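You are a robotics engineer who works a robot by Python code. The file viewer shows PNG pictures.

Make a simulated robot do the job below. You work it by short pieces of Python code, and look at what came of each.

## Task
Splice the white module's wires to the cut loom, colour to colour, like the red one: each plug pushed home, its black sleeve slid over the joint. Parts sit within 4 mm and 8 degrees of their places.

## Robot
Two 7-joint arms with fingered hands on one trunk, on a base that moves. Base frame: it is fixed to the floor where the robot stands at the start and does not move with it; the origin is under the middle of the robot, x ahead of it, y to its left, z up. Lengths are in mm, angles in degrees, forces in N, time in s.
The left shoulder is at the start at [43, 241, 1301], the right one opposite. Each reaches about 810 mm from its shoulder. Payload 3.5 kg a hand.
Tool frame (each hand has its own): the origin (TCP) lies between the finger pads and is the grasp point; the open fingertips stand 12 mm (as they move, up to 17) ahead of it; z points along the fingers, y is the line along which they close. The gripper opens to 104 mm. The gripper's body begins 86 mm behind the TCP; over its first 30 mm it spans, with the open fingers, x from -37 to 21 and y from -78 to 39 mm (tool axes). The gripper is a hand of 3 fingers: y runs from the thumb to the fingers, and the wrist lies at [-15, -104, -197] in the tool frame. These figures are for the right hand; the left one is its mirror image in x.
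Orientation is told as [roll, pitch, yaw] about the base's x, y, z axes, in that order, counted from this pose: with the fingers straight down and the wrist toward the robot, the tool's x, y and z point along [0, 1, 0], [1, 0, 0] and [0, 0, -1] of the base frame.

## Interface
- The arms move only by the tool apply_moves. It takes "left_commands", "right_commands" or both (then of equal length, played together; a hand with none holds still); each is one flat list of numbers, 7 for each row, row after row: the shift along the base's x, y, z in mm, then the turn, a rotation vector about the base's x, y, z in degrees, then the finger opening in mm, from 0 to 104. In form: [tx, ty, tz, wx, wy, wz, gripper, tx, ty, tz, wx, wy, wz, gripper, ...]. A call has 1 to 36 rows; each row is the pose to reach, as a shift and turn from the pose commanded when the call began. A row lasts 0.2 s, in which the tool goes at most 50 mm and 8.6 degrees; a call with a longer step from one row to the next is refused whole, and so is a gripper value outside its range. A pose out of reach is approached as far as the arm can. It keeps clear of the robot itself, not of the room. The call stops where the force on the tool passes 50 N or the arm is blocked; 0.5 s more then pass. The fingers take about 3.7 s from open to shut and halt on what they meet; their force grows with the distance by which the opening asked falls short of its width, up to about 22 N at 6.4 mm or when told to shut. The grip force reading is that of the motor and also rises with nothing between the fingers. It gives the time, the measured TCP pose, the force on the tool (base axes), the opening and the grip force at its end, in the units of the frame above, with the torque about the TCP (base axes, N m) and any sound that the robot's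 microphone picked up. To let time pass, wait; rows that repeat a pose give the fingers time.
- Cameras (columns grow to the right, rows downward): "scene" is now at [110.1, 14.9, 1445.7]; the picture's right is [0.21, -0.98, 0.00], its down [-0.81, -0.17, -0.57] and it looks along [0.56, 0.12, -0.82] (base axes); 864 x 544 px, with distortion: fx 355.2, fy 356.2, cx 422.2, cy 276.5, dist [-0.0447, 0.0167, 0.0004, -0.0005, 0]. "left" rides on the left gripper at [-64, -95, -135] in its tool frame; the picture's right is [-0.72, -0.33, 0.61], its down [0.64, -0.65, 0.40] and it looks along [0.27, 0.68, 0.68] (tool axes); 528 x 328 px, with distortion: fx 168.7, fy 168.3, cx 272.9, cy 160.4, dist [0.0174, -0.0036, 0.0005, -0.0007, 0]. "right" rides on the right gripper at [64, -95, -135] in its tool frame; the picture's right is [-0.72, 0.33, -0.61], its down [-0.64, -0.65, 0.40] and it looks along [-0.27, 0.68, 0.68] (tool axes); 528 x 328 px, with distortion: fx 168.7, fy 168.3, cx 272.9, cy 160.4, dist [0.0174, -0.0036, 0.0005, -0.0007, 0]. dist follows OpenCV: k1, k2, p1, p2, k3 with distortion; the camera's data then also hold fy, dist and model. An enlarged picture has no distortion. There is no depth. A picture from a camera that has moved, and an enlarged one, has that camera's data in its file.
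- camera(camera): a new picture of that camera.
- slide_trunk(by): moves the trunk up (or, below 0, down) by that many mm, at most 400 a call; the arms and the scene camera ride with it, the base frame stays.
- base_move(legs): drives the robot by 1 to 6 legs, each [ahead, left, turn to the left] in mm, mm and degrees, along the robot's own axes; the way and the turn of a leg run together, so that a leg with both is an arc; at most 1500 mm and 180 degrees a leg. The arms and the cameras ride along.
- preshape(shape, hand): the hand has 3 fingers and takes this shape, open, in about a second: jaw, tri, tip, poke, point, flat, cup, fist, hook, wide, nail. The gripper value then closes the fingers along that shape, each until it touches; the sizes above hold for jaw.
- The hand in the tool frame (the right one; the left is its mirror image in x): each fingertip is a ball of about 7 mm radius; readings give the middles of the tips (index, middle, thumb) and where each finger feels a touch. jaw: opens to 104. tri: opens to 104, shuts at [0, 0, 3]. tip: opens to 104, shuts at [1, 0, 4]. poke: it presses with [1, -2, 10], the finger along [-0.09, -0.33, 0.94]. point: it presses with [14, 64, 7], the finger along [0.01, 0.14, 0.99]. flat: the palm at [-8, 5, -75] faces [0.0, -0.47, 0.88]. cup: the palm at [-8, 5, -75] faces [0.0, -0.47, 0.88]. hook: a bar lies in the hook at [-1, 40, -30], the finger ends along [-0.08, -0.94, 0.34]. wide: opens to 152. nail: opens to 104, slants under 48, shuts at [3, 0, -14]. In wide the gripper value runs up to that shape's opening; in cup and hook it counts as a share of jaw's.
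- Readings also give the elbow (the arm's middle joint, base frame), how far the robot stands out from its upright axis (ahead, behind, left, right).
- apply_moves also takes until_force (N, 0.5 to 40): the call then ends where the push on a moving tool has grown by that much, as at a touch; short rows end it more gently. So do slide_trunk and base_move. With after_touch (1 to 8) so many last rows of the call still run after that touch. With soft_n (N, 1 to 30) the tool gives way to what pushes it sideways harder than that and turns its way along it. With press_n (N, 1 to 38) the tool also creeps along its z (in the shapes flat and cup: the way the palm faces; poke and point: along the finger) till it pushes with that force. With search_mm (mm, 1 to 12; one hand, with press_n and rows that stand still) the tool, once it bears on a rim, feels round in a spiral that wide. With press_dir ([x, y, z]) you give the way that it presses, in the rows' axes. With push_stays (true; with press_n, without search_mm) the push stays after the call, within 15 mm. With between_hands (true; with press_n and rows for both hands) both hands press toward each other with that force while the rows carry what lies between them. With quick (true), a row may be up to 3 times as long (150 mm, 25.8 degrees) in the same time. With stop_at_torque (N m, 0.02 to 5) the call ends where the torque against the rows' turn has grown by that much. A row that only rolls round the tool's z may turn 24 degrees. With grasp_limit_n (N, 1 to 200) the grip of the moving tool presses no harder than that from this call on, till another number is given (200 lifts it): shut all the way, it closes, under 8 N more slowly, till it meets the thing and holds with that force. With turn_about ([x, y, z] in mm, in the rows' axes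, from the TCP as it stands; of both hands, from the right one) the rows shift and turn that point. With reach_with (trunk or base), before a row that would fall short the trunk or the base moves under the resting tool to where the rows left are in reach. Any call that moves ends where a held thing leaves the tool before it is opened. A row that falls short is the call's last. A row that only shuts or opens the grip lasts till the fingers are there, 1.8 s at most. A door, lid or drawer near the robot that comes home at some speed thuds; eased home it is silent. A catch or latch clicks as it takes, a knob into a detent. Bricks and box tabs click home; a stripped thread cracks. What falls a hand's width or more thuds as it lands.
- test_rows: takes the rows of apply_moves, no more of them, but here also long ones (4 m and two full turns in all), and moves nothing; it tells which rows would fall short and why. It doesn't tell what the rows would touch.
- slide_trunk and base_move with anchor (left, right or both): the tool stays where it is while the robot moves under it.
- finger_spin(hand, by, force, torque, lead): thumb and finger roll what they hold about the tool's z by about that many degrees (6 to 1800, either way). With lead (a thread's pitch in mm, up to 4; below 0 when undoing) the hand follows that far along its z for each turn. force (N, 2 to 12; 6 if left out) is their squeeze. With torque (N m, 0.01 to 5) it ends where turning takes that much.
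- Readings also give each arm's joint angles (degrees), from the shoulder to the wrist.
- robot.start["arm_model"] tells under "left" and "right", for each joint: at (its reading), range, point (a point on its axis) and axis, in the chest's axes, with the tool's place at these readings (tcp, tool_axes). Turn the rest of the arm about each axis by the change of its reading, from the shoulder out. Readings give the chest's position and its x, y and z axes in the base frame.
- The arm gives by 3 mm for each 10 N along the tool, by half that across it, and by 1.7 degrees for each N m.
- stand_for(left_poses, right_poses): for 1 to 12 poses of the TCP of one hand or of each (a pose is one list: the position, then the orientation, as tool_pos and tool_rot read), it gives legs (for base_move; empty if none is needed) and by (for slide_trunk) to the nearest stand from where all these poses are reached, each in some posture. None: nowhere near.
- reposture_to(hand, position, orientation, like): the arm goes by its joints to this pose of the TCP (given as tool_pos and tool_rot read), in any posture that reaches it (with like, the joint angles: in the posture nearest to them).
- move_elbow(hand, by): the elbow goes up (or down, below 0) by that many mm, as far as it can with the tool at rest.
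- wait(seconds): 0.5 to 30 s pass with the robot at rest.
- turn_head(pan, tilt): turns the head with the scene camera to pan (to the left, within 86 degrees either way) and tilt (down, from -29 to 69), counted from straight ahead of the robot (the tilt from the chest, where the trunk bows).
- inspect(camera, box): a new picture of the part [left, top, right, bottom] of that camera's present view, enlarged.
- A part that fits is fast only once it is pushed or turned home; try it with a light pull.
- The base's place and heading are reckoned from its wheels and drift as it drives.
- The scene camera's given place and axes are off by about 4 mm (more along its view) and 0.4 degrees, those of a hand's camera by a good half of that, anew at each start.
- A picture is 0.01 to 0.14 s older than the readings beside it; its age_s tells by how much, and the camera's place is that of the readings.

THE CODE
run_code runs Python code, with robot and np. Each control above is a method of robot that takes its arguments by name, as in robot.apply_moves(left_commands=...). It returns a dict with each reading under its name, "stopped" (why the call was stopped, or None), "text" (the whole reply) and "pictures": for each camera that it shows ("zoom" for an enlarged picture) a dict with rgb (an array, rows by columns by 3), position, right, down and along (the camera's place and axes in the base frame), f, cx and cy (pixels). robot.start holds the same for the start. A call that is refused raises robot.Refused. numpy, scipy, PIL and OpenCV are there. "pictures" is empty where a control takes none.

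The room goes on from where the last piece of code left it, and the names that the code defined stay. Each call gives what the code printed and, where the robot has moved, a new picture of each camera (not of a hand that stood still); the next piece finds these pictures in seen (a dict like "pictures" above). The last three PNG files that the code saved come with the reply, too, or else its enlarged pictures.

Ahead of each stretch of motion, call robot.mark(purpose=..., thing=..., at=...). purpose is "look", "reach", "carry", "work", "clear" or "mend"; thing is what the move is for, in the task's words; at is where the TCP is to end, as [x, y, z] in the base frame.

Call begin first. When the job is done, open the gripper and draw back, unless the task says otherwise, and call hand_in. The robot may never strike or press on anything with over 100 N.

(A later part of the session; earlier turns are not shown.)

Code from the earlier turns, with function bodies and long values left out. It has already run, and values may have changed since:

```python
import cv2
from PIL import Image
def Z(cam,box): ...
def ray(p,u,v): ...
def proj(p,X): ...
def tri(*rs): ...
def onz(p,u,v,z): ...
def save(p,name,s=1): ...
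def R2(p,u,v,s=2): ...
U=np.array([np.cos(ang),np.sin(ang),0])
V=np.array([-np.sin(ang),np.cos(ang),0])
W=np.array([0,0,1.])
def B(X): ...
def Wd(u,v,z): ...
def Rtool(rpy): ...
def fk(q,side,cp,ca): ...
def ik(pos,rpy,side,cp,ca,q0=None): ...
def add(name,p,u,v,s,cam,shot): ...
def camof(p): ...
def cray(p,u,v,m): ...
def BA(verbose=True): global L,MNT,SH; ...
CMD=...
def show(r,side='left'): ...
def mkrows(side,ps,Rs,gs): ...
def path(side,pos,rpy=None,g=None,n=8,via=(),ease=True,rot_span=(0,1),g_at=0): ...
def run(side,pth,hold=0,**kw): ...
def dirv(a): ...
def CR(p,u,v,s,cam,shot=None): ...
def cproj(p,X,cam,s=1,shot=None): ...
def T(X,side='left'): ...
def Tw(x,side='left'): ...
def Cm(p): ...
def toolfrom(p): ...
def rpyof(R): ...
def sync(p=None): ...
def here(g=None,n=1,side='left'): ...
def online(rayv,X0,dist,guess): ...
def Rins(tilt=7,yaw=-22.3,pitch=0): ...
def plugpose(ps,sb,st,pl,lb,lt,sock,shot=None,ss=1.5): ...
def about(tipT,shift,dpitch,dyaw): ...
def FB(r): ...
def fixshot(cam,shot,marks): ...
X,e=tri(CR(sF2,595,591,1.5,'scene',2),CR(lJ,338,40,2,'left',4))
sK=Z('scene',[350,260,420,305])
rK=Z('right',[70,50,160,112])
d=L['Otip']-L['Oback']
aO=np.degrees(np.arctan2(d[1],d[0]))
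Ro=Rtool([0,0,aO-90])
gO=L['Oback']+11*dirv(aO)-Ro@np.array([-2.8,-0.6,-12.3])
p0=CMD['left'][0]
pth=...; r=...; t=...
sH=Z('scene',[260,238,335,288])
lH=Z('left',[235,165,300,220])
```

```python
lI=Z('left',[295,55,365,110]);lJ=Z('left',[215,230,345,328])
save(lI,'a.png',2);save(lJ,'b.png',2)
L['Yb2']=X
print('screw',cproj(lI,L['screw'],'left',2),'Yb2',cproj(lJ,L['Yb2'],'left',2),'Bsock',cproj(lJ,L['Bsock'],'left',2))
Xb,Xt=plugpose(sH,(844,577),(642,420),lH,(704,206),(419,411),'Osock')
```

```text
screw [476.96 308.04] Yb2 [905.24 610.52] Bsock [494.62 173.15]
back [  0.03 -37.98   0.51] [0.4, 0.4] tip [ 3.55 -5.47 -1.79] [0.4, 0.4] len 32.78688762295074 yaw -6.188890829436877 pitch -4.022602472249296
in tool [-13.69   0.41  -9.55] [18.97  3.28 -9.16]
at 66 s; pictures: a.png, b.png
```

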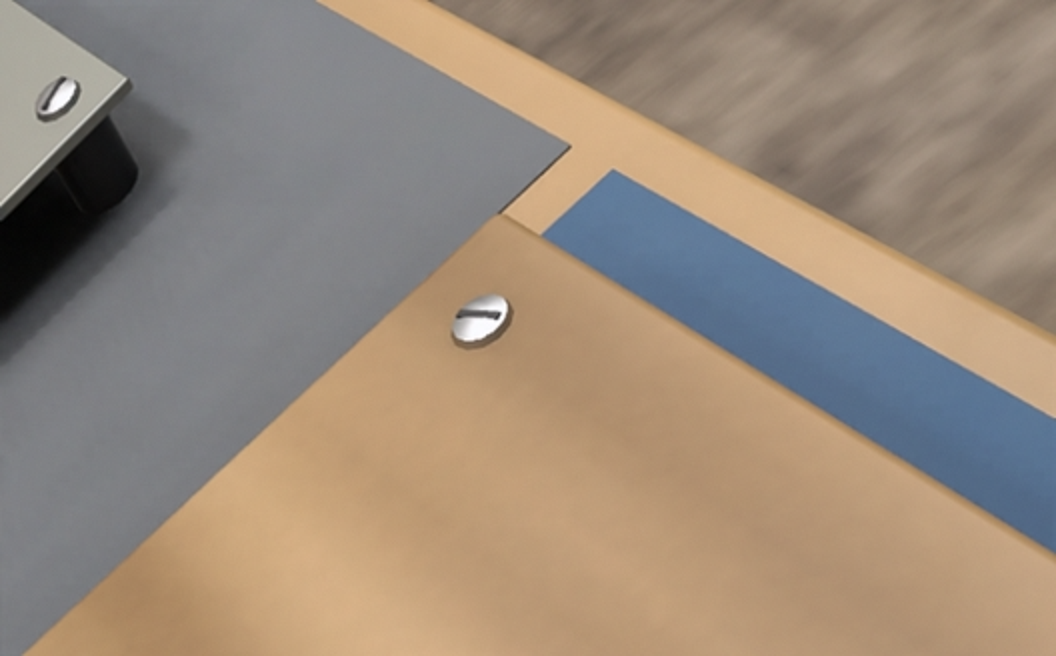

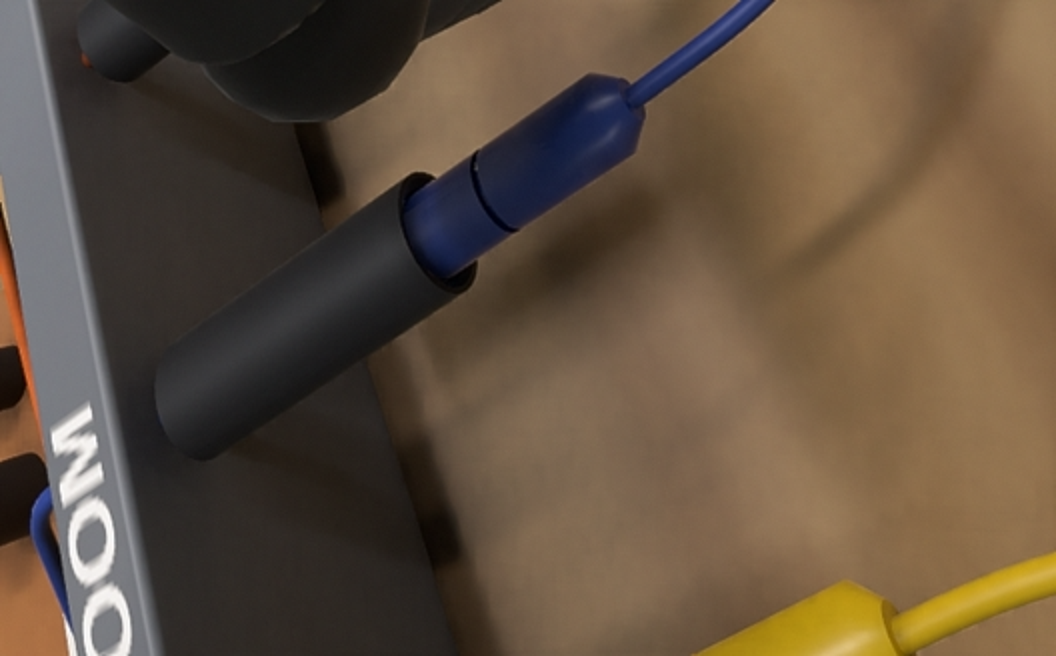

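```python
fixshot('left',5,[('screw',lI,481,319,2),('Yb2',lJ,899,635,2),('Bsock',lJ,494.5,192.5,2)])
old=SH[('scene',2)].copy()
fixshot('scene',5,[('Osock',sH,578,413.5,1.5)])
SH[('scene',2)]=SH[('scene',5)]
Xb,Xt=plugpose(sH,(843,577),(642,421),lH,(704,206),(418,412),'Osock',5)
SH[('scene',2)]=old
def overlay(p,cam,shot,s,Xb,Xt,name,crop):
    im=cv2.resize(p['rgb'].astype(np.uint8),None,fx=s,fy=s,interpolation=cv2.INTER_CUBIC);a=(Xt-Xb)/np.linalg.norm(Xt-Xb)
    e1=np.cross(a,W);e1/=np.linalg.norm(e1);e2=np.cross(a,e1)
    for l,rad in ((0,2.6),(4,5.1),(22.3,5.1),(29.8,2),(31.5,.7)):
        pts=np.array([Xb+l*a+rad*(np.cos(t)*e1+np.sin(t)*e2) for t in np.linspace(0,2*np.pi,40)])
        cv2.polylines(im,[np.round(cproj(p,pts,cam,s,shot)).astype(np.int32)],True,(0,255,255),1,cv2.LINE_AA)
    Image.fromarray(im).crop(crop).save(name)
overlay(sH,'scene',5,4,Xb,Xt,'a.png',(1350,900,2450,1700));overlay(lH,'left',5,4,Xb,Xt,'b.png',(700,250,1600,950))
print(T(Xb),T(Xt))
```

```text
[ 0.32 -1.58  0.69  0.01 -0.05 -0.07] 0.3610134629259276
[-0.11 -0.04 -0.04  0.   -0.02  0.  ] 0.01354917376386311
back [ -1.57 -40.68   5.31] [0.1, 0.1] tip [ 1.2  -9.77  4.31] [0.3, 0.3] len 31.05479029071036 yaw -5.125492005735835 pitch -1.8453090618377512
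in tool [-16.65  -1.68 -14.  ] [ 14.33   0.33 -14.73]
[-15.41  -3.24 -16.  ] [ 15.56  -1.02 -16.68]
at 66 s; pictures: a.png, b.png
```

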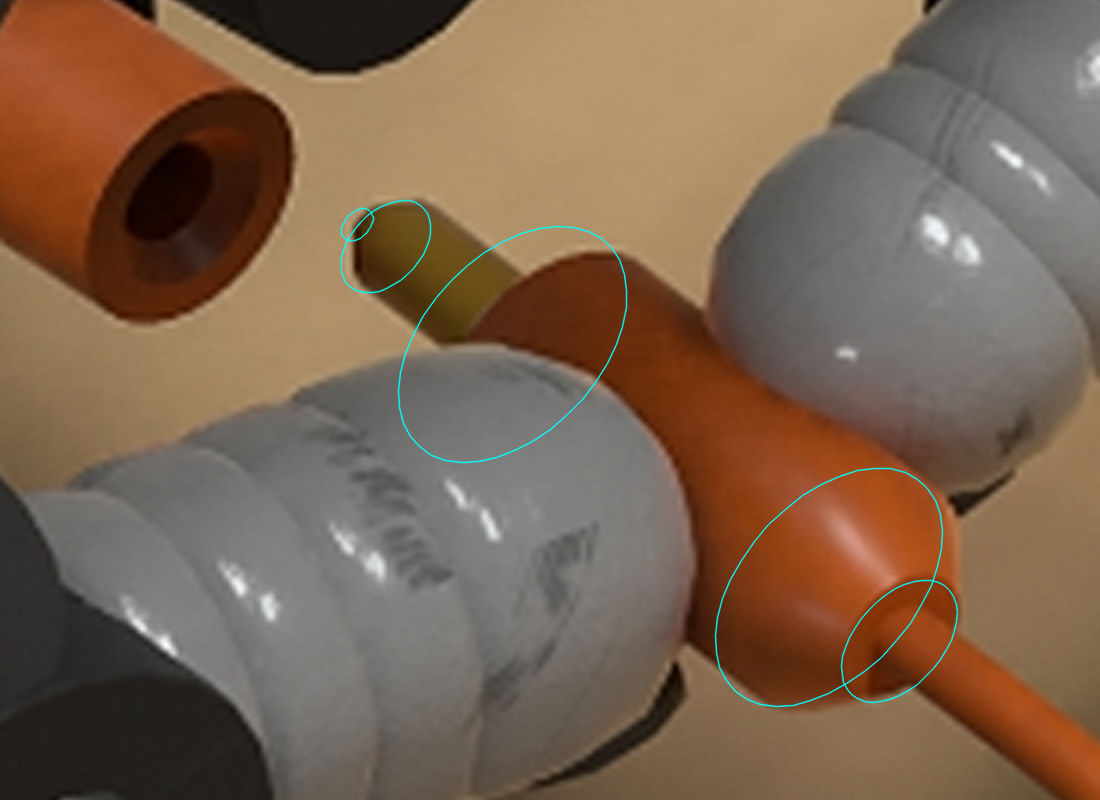

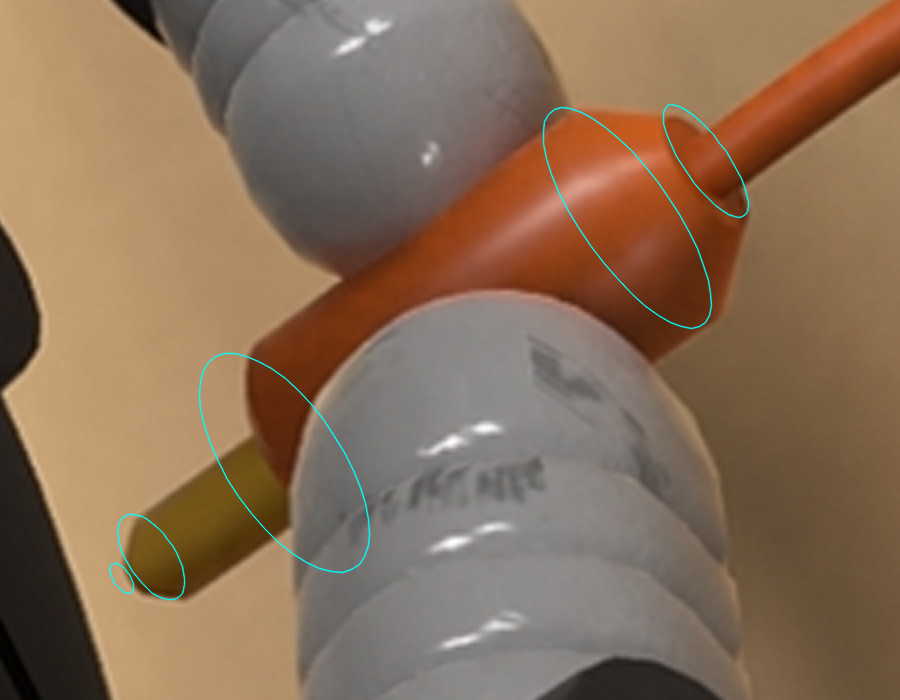

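```python
tg,Q=about(np.array([15.9,-0.8,-16.2]),[-1.4,8.4,-3.8],2.2,5.0)
r=run('left',path('left',tg,Q,n=6,via=[tg-4*V]),until_force=4);FB(r)
sH=Z('scene',[260,238,335,288]);lH=Z('left',[235,165,300,220]);save(sH,'a.png',1.5);save(lH,'b.png',2)
x,R=sync(lH)
```

```text
t 67.6 stop None pos [524.0, 140.5, 823.8] rot [-0.3, 7.1, -18.2] F [-0.4, 0.1, 1.0] M [0.02, 0.01, 0.03] w 5.1 grip 12.1
  tips [[-4.8, 8.9, -13.4], [9.8, -1.8, -57.9], [-3.2, -12.0, -15.6]] q [17.3, 43.1, -12.2, 121.7, 41.6, -82.7, 12.9] elb [216.0, 304.9, 946.9] chest [138.4, -139.3, 1167.8]
   left_touch: [[-4.2, 3.4, -12.9], -, [-3.4, -6.0, -14.0]]
   left joints allow a turn about the tool's z of: [200.0, -60.0]
   F uvz [-0.41 -0.06  1.  ]
tool [523.97 139.86 825.56] [102.  -16.  825.6] [ -0.56   6.96 -18.45] vs cmd [-0.02 -0.11  2.25]
at 68 s; pictures: scene, left, a.png, b.png
```

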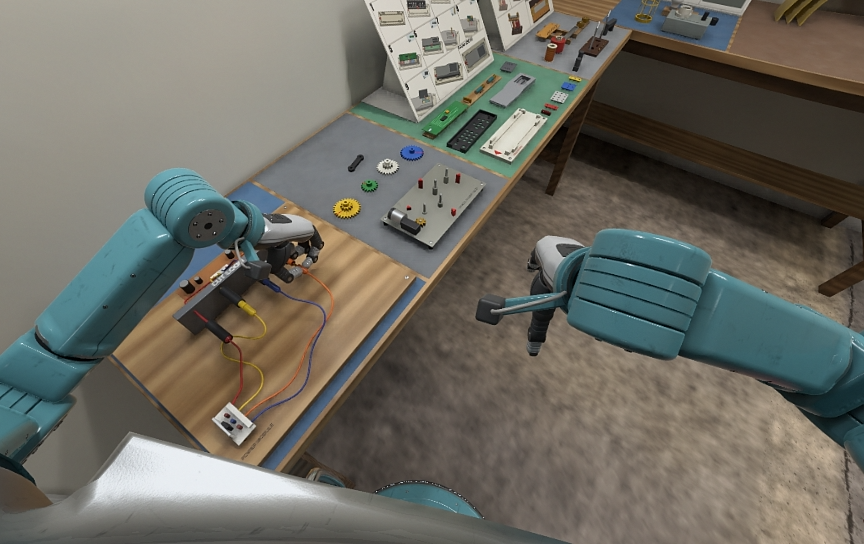

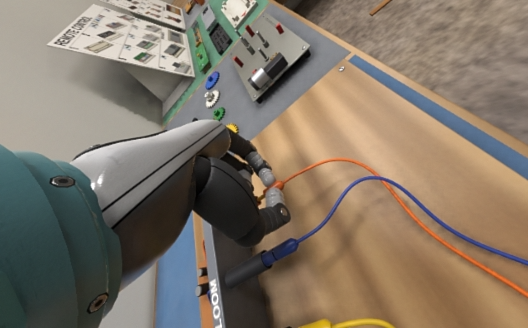

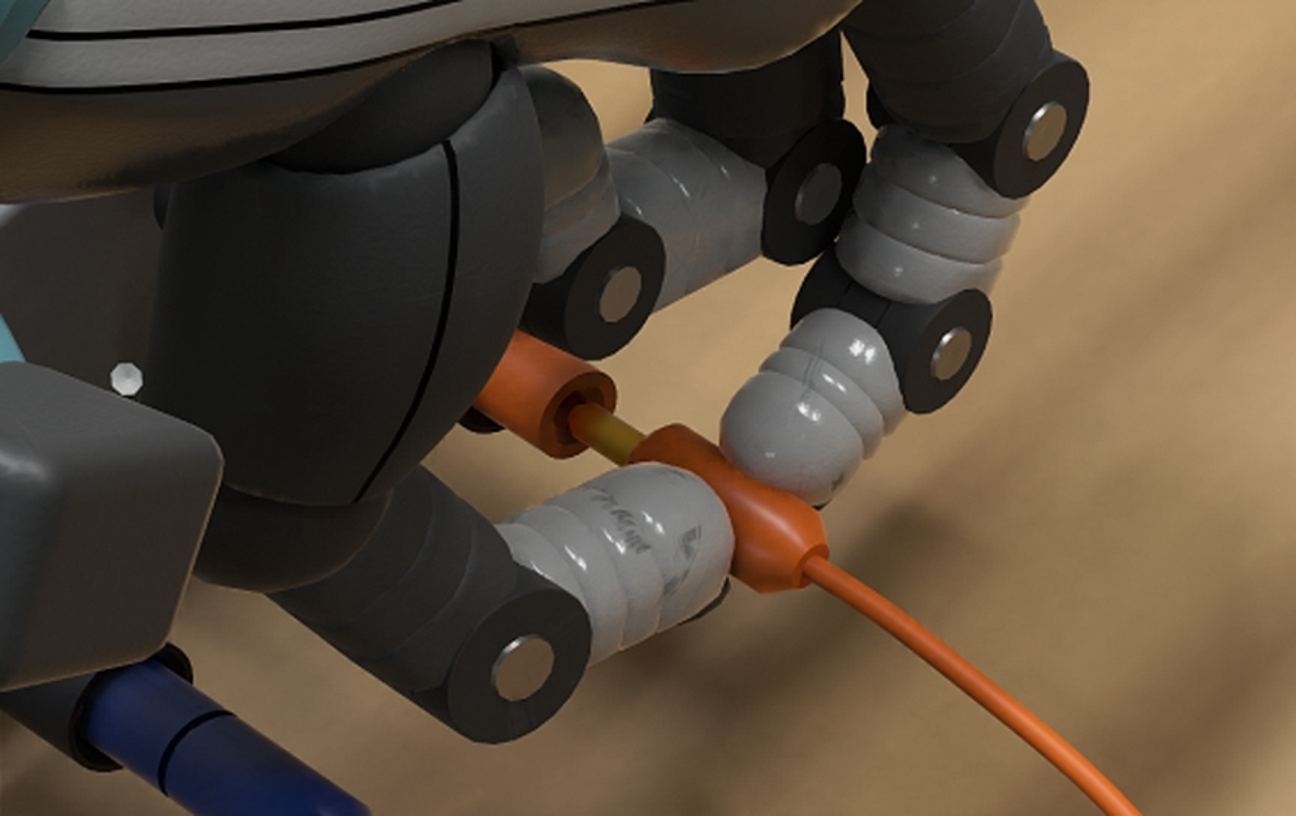

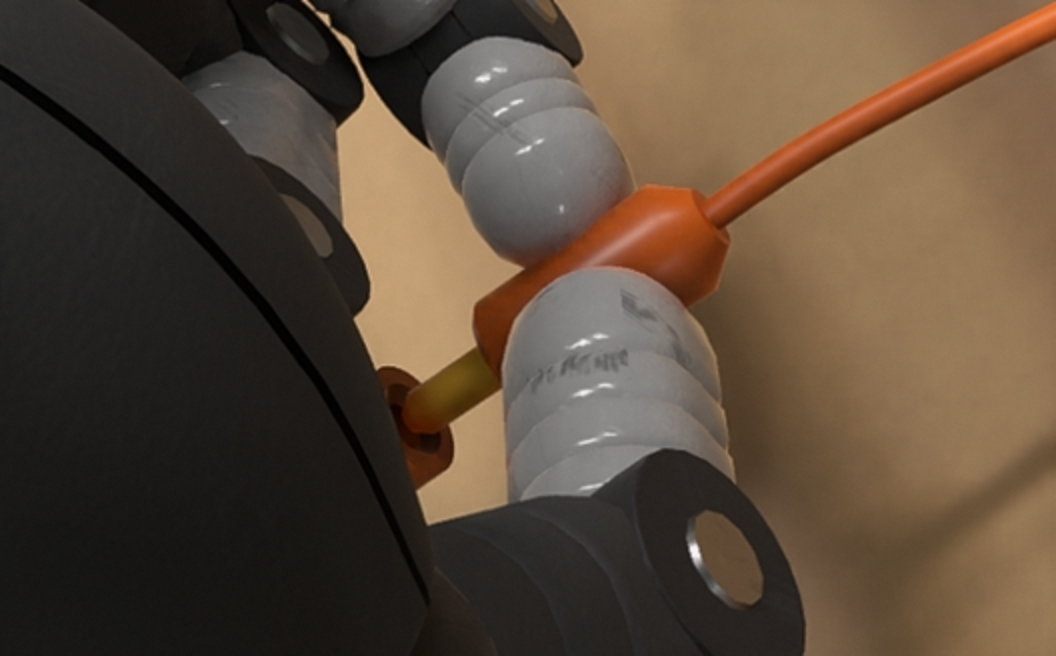

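```python
tg=CMD['left'][0]+17.2*V+0.3*U
robot.mark(purpose='work',thing='orange plug',at=[float(x) for x in tg-4*V+[0,0,2]])
r=run('left',path('left',tg,n=13),hold=2,until_force=18,grasp_limit_n=18);FB(r)
sH=Z('scene',[260,238,335,288]);lH=Z('left',[235,165,300,220]);save(sH,'a.png',1.5);save(lH,'b.png',2)
x,R=sync(lH)
```

```text
t 71.0 stop None pos [528.0, 146.1, 824.2] rot [-0.6, 7.0, -18.8] F [-2.7, -17.6, -0.6] M [0.21, -0.04, -0.01] w 3.4 grip 17.9
  tips [[-4.3, 7.9, -13.7], [9.8, -1.8, -57.9], [-6.8, -9.3, -14.8]] q [17.6, 43.9, -11.5, 119.9, 43.5, -81.5, 11.1] elb [215.4, 305.3, 952.9] chest [136.7, -141.7, 1167.0]
   left_mean force: [-3.57, -17.62, -0.28]
   left_touch: [[-2.3, 3.4, -10.6], -, [-6.8, -4.6, -11.9]]
   right_mean force: [0.31, 0.03, 0.17]
   left joints allow a turn about the tool's z of: [190.0, -60.0]
   F uvz [  3.32 -17.67  -0.28]
tool [529.66 147.28 824.92] [104.4  -6.9 824.9] [ -0.82   7.   -18.96] vs cmd [-1.08 -8.51  1.61]
at 71 s; pictures: scene, left, a.png, b.png
```

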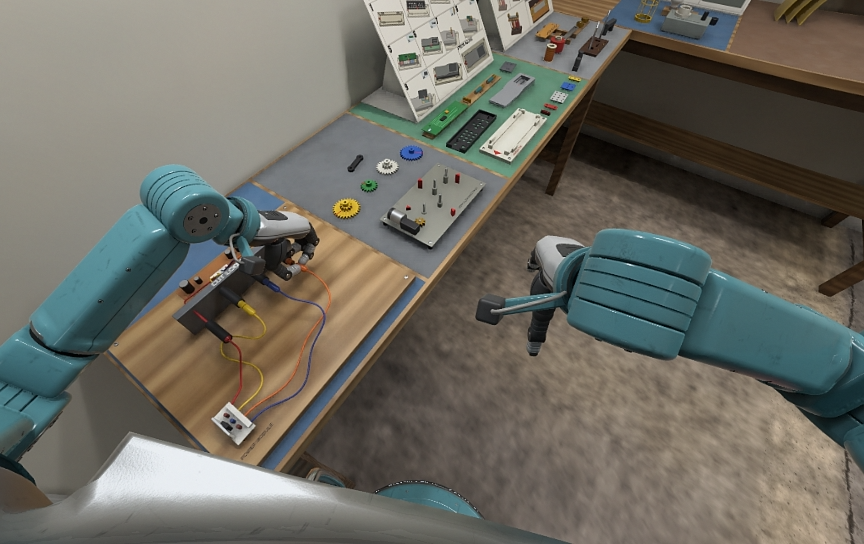

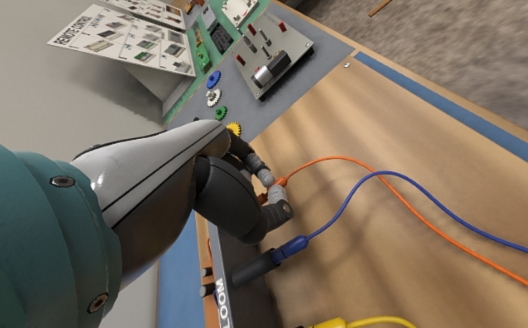

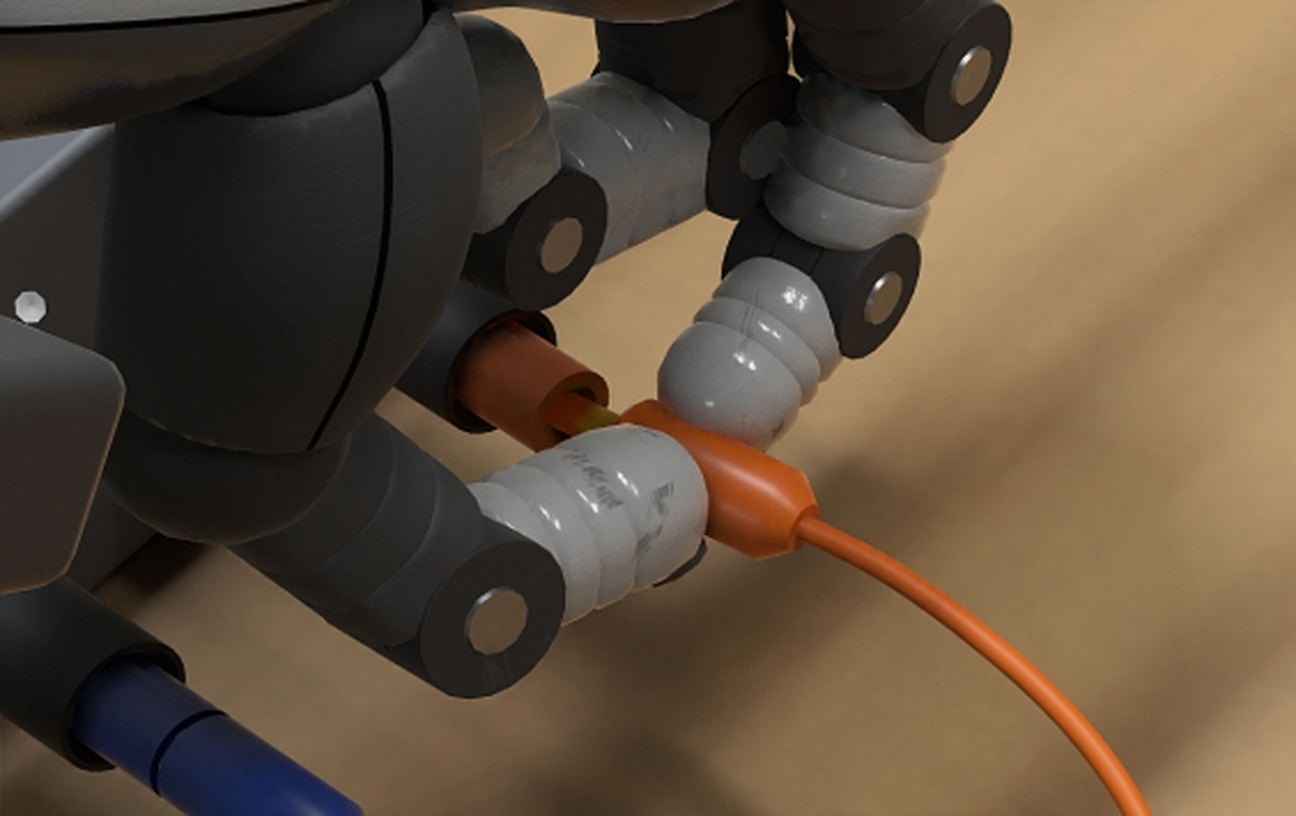

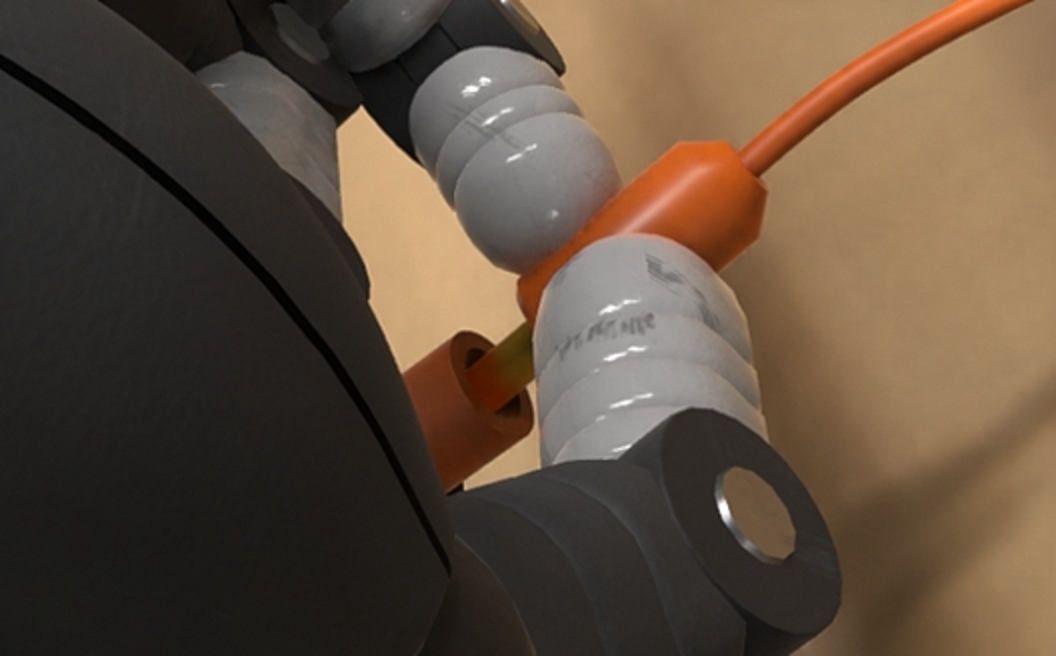

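```python
fixshot('left',6,[('Osock',lH,490,385,2)]);fixshot('scene',6,[('Osock',sH,570,412,1.5)])
def axis_planes(views,Ls=None):
    out=[]
    for p,cam,shot,s,a_,b_ in views:
        n=np.cross(CR(p,*a_,s,cam,shot)[1],CR(p,*b_,s,cam,shot)[1]);n/=np.linalg.norm(n);out.append(n)
        print(cam,'yaw if pitch -5,0,5:',[np.degrees(np.arctan((n@V+n[2]*np.tan(np.radians(pt)))/(n@U))).round(1) for pt in (-5,0,5)])
axis_planes([(sH,'scene',6,1.5,(806,527),(562,406)),(lH,'left',6,2,(751,165),(480,392))])
Xb,e=tri(CR(sH,806,527,1.5,'scene',6),CR(lH,751,165,2,'left',6));print(np.array([U,V,W])@(Xb-L['Osock']),e)
```

```text
[-0.09  0.13 -0.03 -0.01 -0.    0.  ] 0.01703553533116775
[-0.11  0.02 -0.04 -0.   -0.02 -0.  ] 0.010581315671686298
scene yaw if pitch -5,0,5: [np.float64(3.2), np.float64(5.4), np.float64(7.6)]
left yaw if pitch -5,0,5: [np.float64(1.2), np.float64(4.1), np.float64(7.0)]
[  4.74 -27.    -4.49] [0.0, 0.0]
at 71 s; pictures: none, as the robot has not moved
```

```python
tg,Q=about(np.array([-4,-1,-13.]),[-0.6,-8.5,2.2],-1.5,-6.0)
robot.mark(purpose='mend',thing='orange plug',at=[float(x) for x in tg+[0,0,2]])
r=run('left',path('left',tg,Q,n=8,via=[CMD['left'][0]-7*V],rot_span=(.2,1)),hold=2);FB(r)
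sH=Z('scene',[260,238,335,288]);lH=Z('left',[235,165,300,220]);save(sH,'a.png',1.5);save(lH,'b.png',2)
x,R=sync(lH)
```

```text
t 73.1 stop None pos [526.4, 146.0, 826.4] rot [-1.9, 7.0, -24.2] F [-2.1, -3.6, -3.4] M [-0.01, -0.01, 0.01] w 2.7 grip 17.7
  tips [[-2.2, 8.6, -12.3], [9.8, -1.8, -57.9], [-4.5, -9.8, -15.1]] q [18.1, 45.1, -11.1, 118.5, 48.8, -80.3, 5.6] elb [220.5, 311.1, 956.5] chest [137.2, -140.4, 1167.7]
   left_mean force: [-1.67, -3.17, -2.65]
   left_touch: [[-1.3, 2.8, -10.1], -, [-3.8, -5.8, -10.3]]
   right_mean force: [-0.11, 0.25, 0.35]
   left joints allow a turn about the tool's z of: [190.0, -60.0]
   F uvz [-0.35 -3.57 -2.65]
tool [527.33 147.68 826.2 ] [102.1  -7.4 826.2] [ -2.18   6.9  -24.29] vs cmd [ 0.09 -0.05  0.78]
at 73 s; pictures: scene, left, a.png, b.png
```

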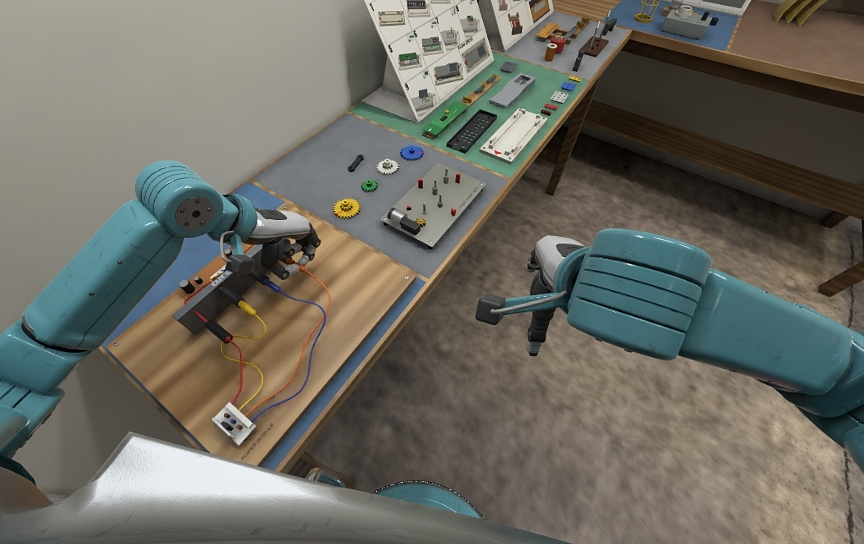

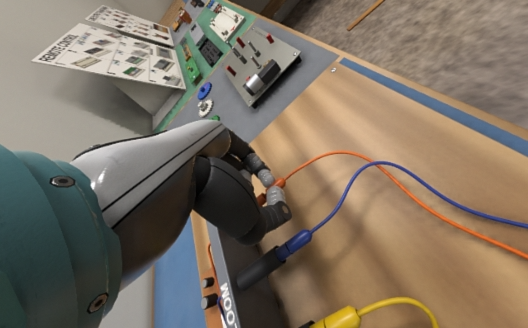

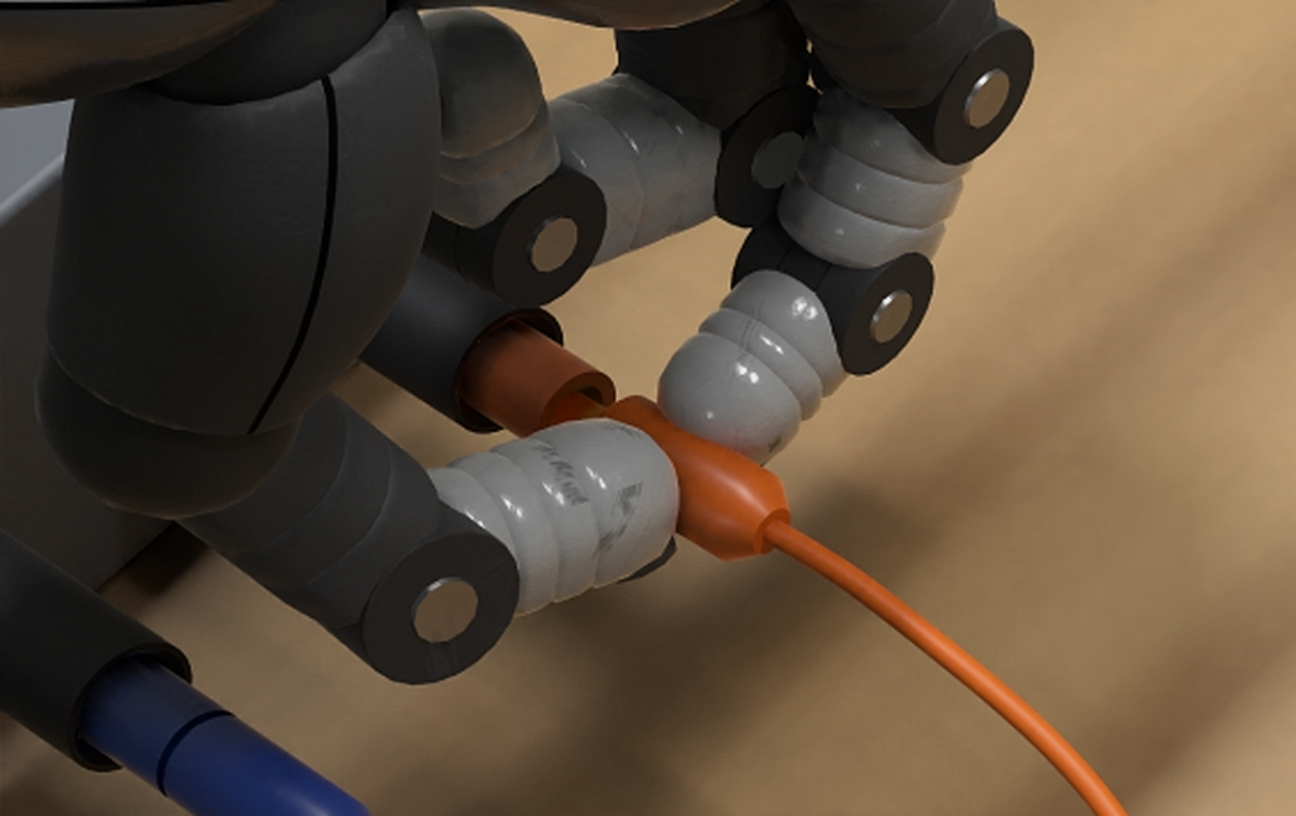

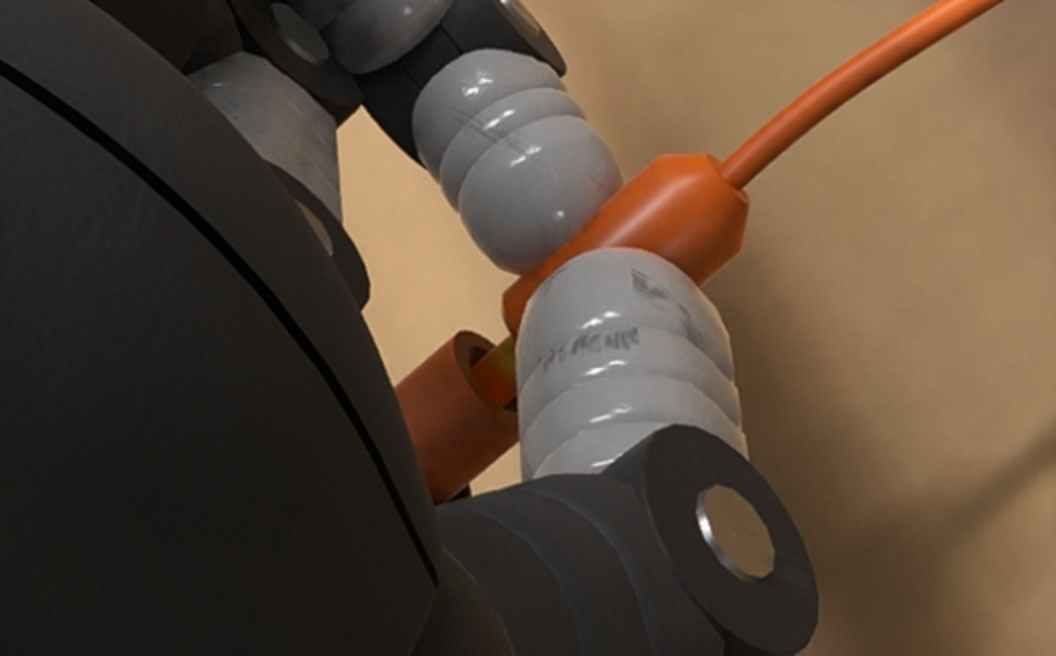

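```python
fixshot('left',7,[('Osock',lH,493,385,2)]);fixshot('scene',7,[('Osock',sH,577,412,1.5)])
axis_planes([(sH,'scene',7,1.5,(775,531),(577,412)),(lH,'left',7,2,(733,178),(493,385))])
Xb,e=tri(CR(sH,775,531,1.5,'scene',7),CR(lH,733,178,2,'left',7));print(np.array([U,V,W])@(Xb-L['Osock']),e)
```

```text
[-0.28 -0.71  0.14  0.03 -0.01  0.  ] 0.07665723533854418
[-0.09  0.01 -0.03 -0.   -0.01 -0.  ] 0.009322235953504787
scene yaw if pitch -5,0,5: [np.float64(-0.7), np.float64(1.2), np.float64(3.1)]
left yaw if pitch -5,0,5: [np.float64(-2.4), np.float64(0.6), np.float64(3.5)]
[  1.17 -26.18  -1.59] [0.0, 0.0]
at 73 s; pictures: none, as the robot has not moved
```

```python
tg,Q=about(np.array([-4,-1,-13.]),[0.1,8.5,-0.3],-1.5,-0.8)
robot.mark(purpose='work',thing='orange plug',at=[float(x) for x in tg-4*V+[0,0,2]])
r=run('left',path('left',tg,Q,n=8,rot_span=(0,.6)),hold=2,until_force=14);FB(r)
sH=Z('scene',[260,238,335,288]);lH=Z('left',[235,165,300,220]);save(sH,'a.png',1.5);save(lH,'b.png',2)
x,R=sync(lH)
```

```text
t 75.3 stop None pos [529.2, 149.2, 826.0] rot [-3.5, 6.8, -25.5] F [-3.0, -12.3, -0.3] M [0.12, 0.0, -0.01] w 2.9 grip 18.1
  tips [[-4.3, 7.4, -13.9], [9.8, -1.8, -57.9], [-7.8, -10.5, -15.6]] q [18.1, 45.5, -10.2, 116.7, 52.0, -79.2, 3.3] elb [218.7, 314.4, 956.4] chest [137.3, -140.0, 1167.1]
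   left_mean force: [-3.51, -12.3, -1.0]
   left_touch: [[-2.7, 2.7, -10.3], -, [-6.6, -3.6, -11.5]]
   right_mean force: [0.16, 0.01, 0.19]
   left joints allow a turn about the tool's z of: [180.0, -70.0]
   F uvz [  1.38 -12.72  -1.  ]
tool [529.68 148.15 827.67] [104.1  -6.1 827.7] [ -3.79   6.6  -25.61] vs cmd [-0.77 -7.09  2.65]
at 75 s; pictures: scene, a.png, b.png
```

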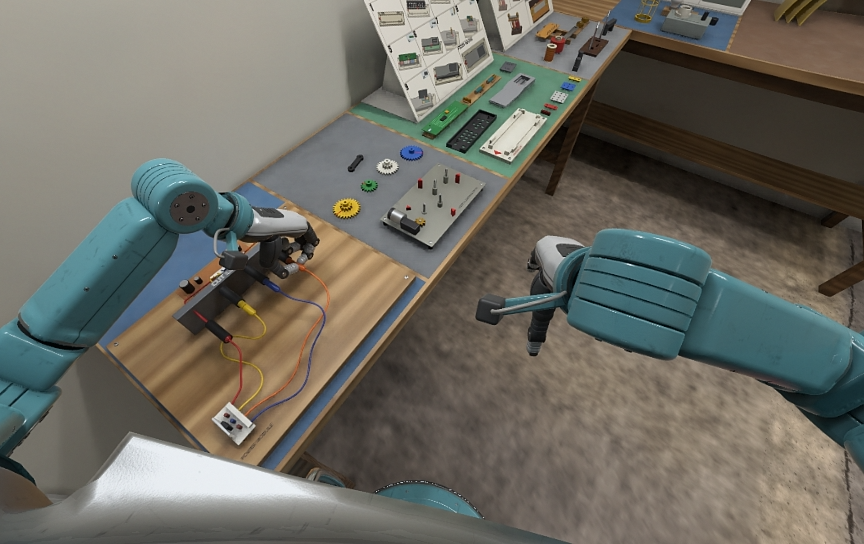

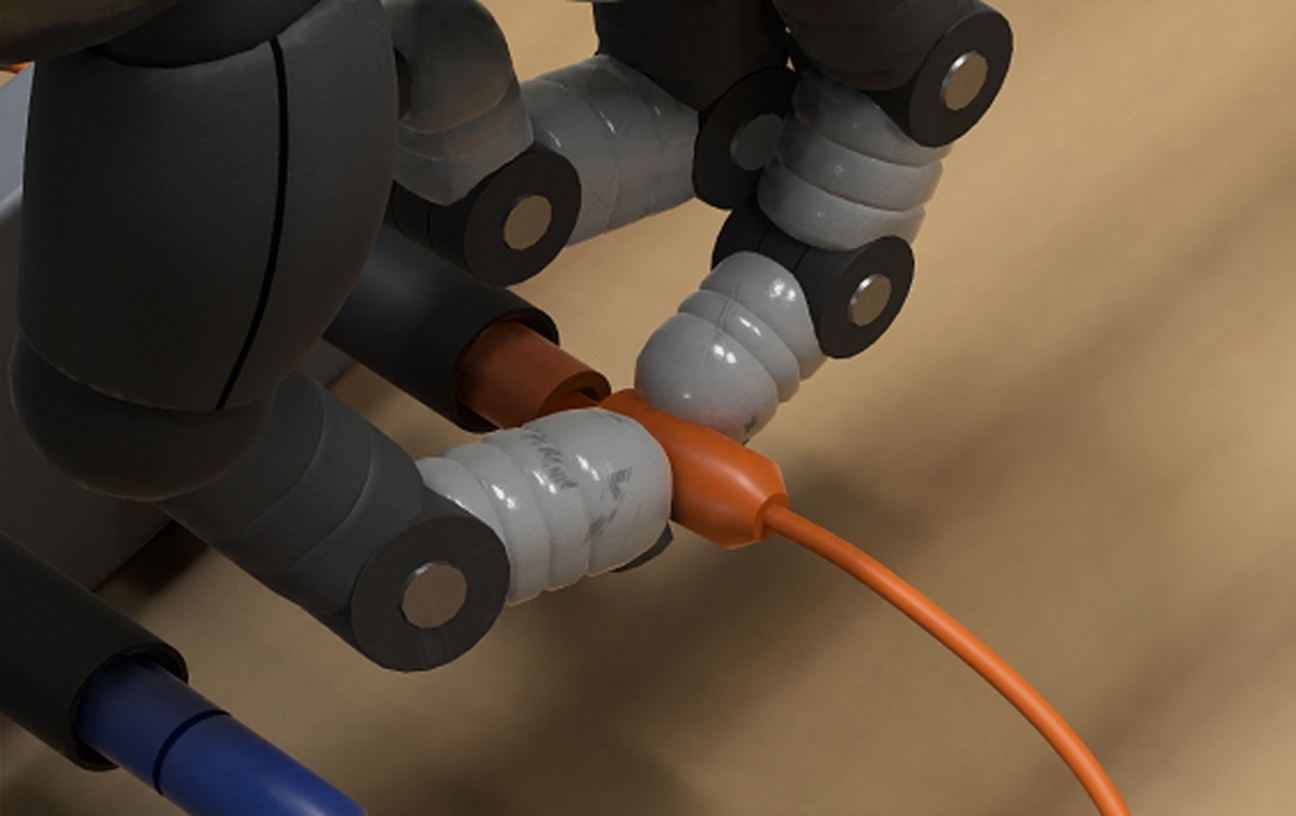

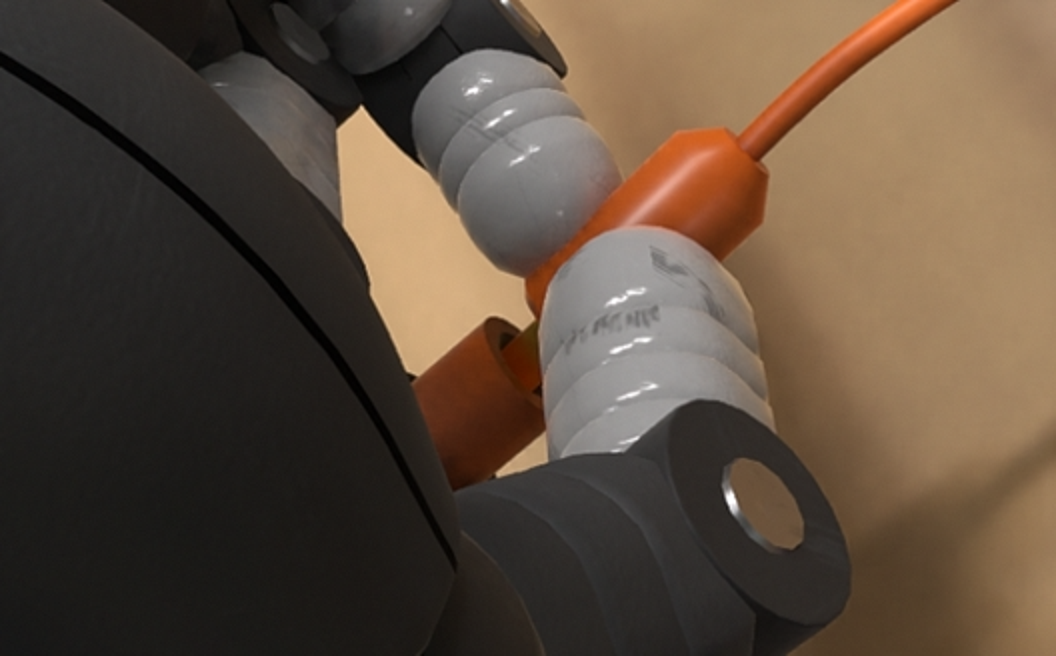

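```python
fixshot('left',8,[('Osock',lH,523,372,2)]);fixshot('scene',8,[('Osock',sH,573,412,1.5)])
axis_planes([(sH,'scene',8,1.5,(772,516),(573,412)),(lH,'left',8,2,(749,150),(523,372))])
Xb,e=tri(CR(sH,772,516,1.5,'scene',8),CR(lH,749,150,2,'left',8));print(np.array([U,V,W])@(Xb-L['Osock']),e)
print(B(CMD['left'][0]),B(L['Osock']))
```

```text
[-0.    0.8  -0.17 -0.03 -0.   -0.  ] 0.06866506396628225
[-0.08  0.   -0.03 -0.   -0.01 -0.  ] 0.008537703291210619
scene yaw if pitch -5,0,5: [np.float64(2.2), np.float64(4.3), np.float64(6.4)]
left yaw if pitch -5,0,5: [np.float64(1.5), np.float64(4.6), np.float64(7.7)]
[  1.97 -26.29   0.21] [0.1, 0.1]
[102.2   0.7 825. ] [102.    1.3 839.4]
at 75 s; pictures: none, as the robot has not moved
```

```python
tg,Q=about(np.array([-4,-1,-13.]),[-1.9,1.0,0],0,-2.0)
r=run('left',path('left',tg,Q,n=4),hold=2);FB(r)
sH=Z('scene',[260,238,335,288]);lH=Z('left',[235,165,300,220]);save(sH,'a.png',1.5);save(lH,'b.png',2)
x,R=sync(lH)
```

```text
t 76.6 stop None pos [528.1, 151.2, 826.1] rot [-3.9, 6.8, -27.4] F [0.4, -8.2, -0.9] M [0.05, -0.02, -0.04] w 2.9 grip 17.7
  tips [[-4.3, 7.4, -13.9], [9.8, -1.8, -57.9], [-7.8, -10.5, -15.6]] q [18.4, 46.1, -10.0, 115.7, 54.0, -78.9, 0.7] elb [218.4, 313.6, 957.5] chest [137.7, -139.6, 1167.0]
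   left_mean force: [0.46, -8.34, -0.74]
   left_touch: [[-1.8, 3.3, -11.3], -, [-6.0, -4.7, -11.5]]
   right_mean force: [0.05, -0.38, -0.15]
   left joints allow a turn about the tool's z of: [180.0, -70.0]
   heard: snap
   F uvz [ 3.56 -7.55 -0.74]
tool [530.18 153.26 826.96] [102.7  -1.2 827. ] [ -3.99   6.77 -27.54] vs cmd [ 1.01 -3.6   1.93]
at 77 s; pictures: scene, left, a.png, b.png
```

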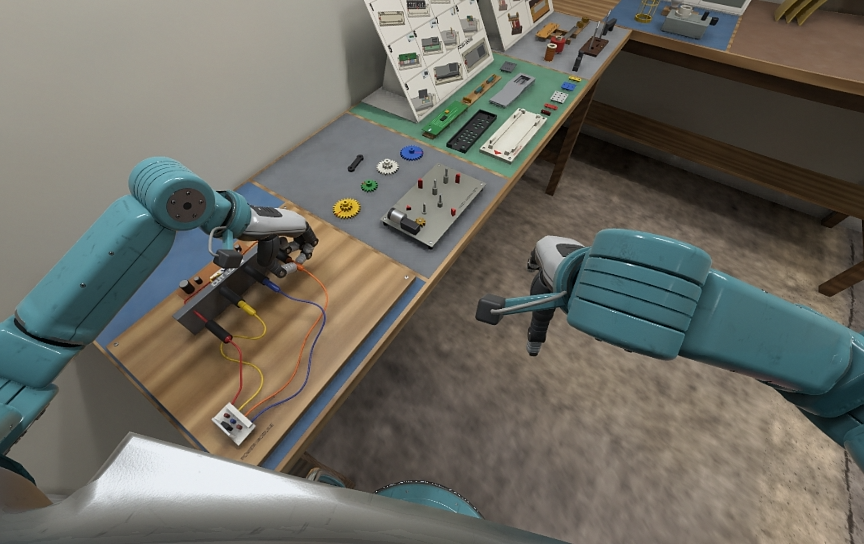

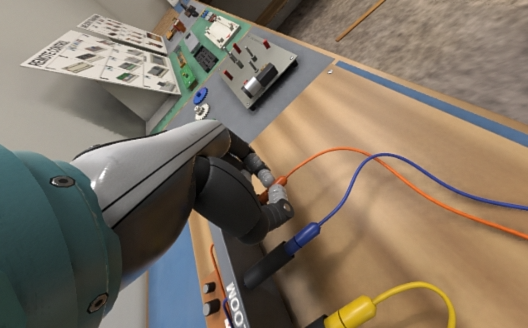

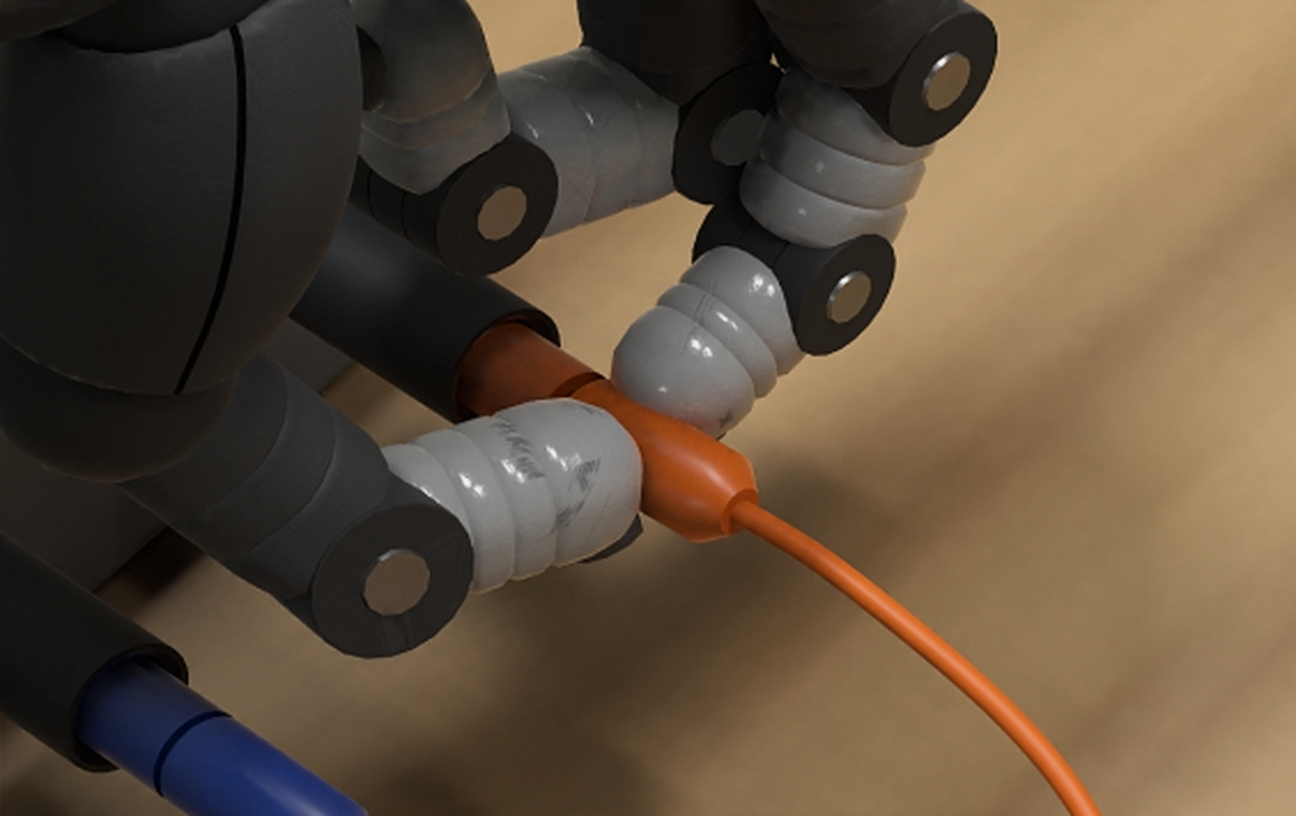

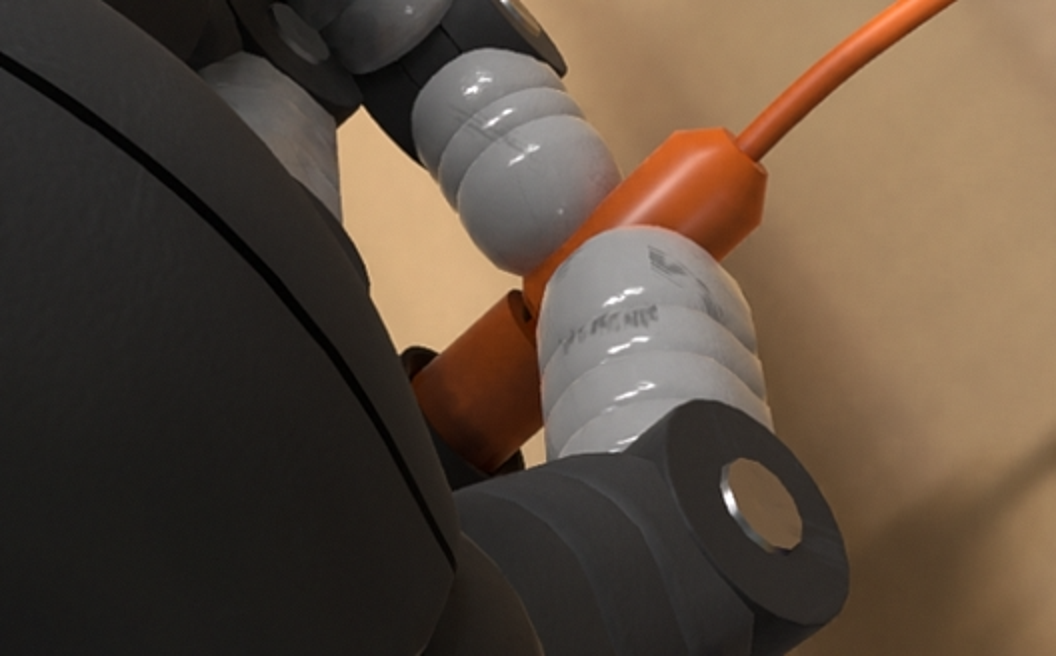

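```python
r=run('left',path('left',CMD['left'][0]+3.2*V,n=3),hold=2,until_force=10);FB(r)
sH=Z('scene',[260,238,335,288]);lH=Z('left',[235,165,300,220]);save(sH,'a.png',1.5);save(lH,'b.png',2)
x,R=sync(lH)
```

```text
t 77.8 stop None pos [529.6, 152.8, 826.0] rot [-3.8, 6.8, -27.6] F [0.0, -13.7, -1.2] M [0.14, 0.01, -0.05] w 2.0 grip 18.1
  tips [[-3.3, 8.0, -12.5], [9.8, -1.8, -57.9], [-8.4, -9.0, -14.6]] q [18.4, 46.3, -9.8, 115.5, 54.5, -78.8, 0.4] elb [218.2, 316.4, 958.5] chest [137.6, -140.1, 1167.0]
   left_mean force: [-0.55, -12.73, -1.16]
   left_touch: [[-2.8, 4.9, -10.3], -, [-6.2, -4.2, -11.1]]
   right_mean force: [-0.27, -0.14, -0.13]
   left joints allow a turn about the tool's z of: [180.0, -70.0]
   F uvz [  4.28 -12.    -1.16]
tool [529.28 153.9  828.81] [101.6  -0.9 828.8] [ -3.96   6.75 -27.65] vs cmd [-1.1  -5.92  3.78]
at 78 s; pictures: scene, a.png, b.png
```

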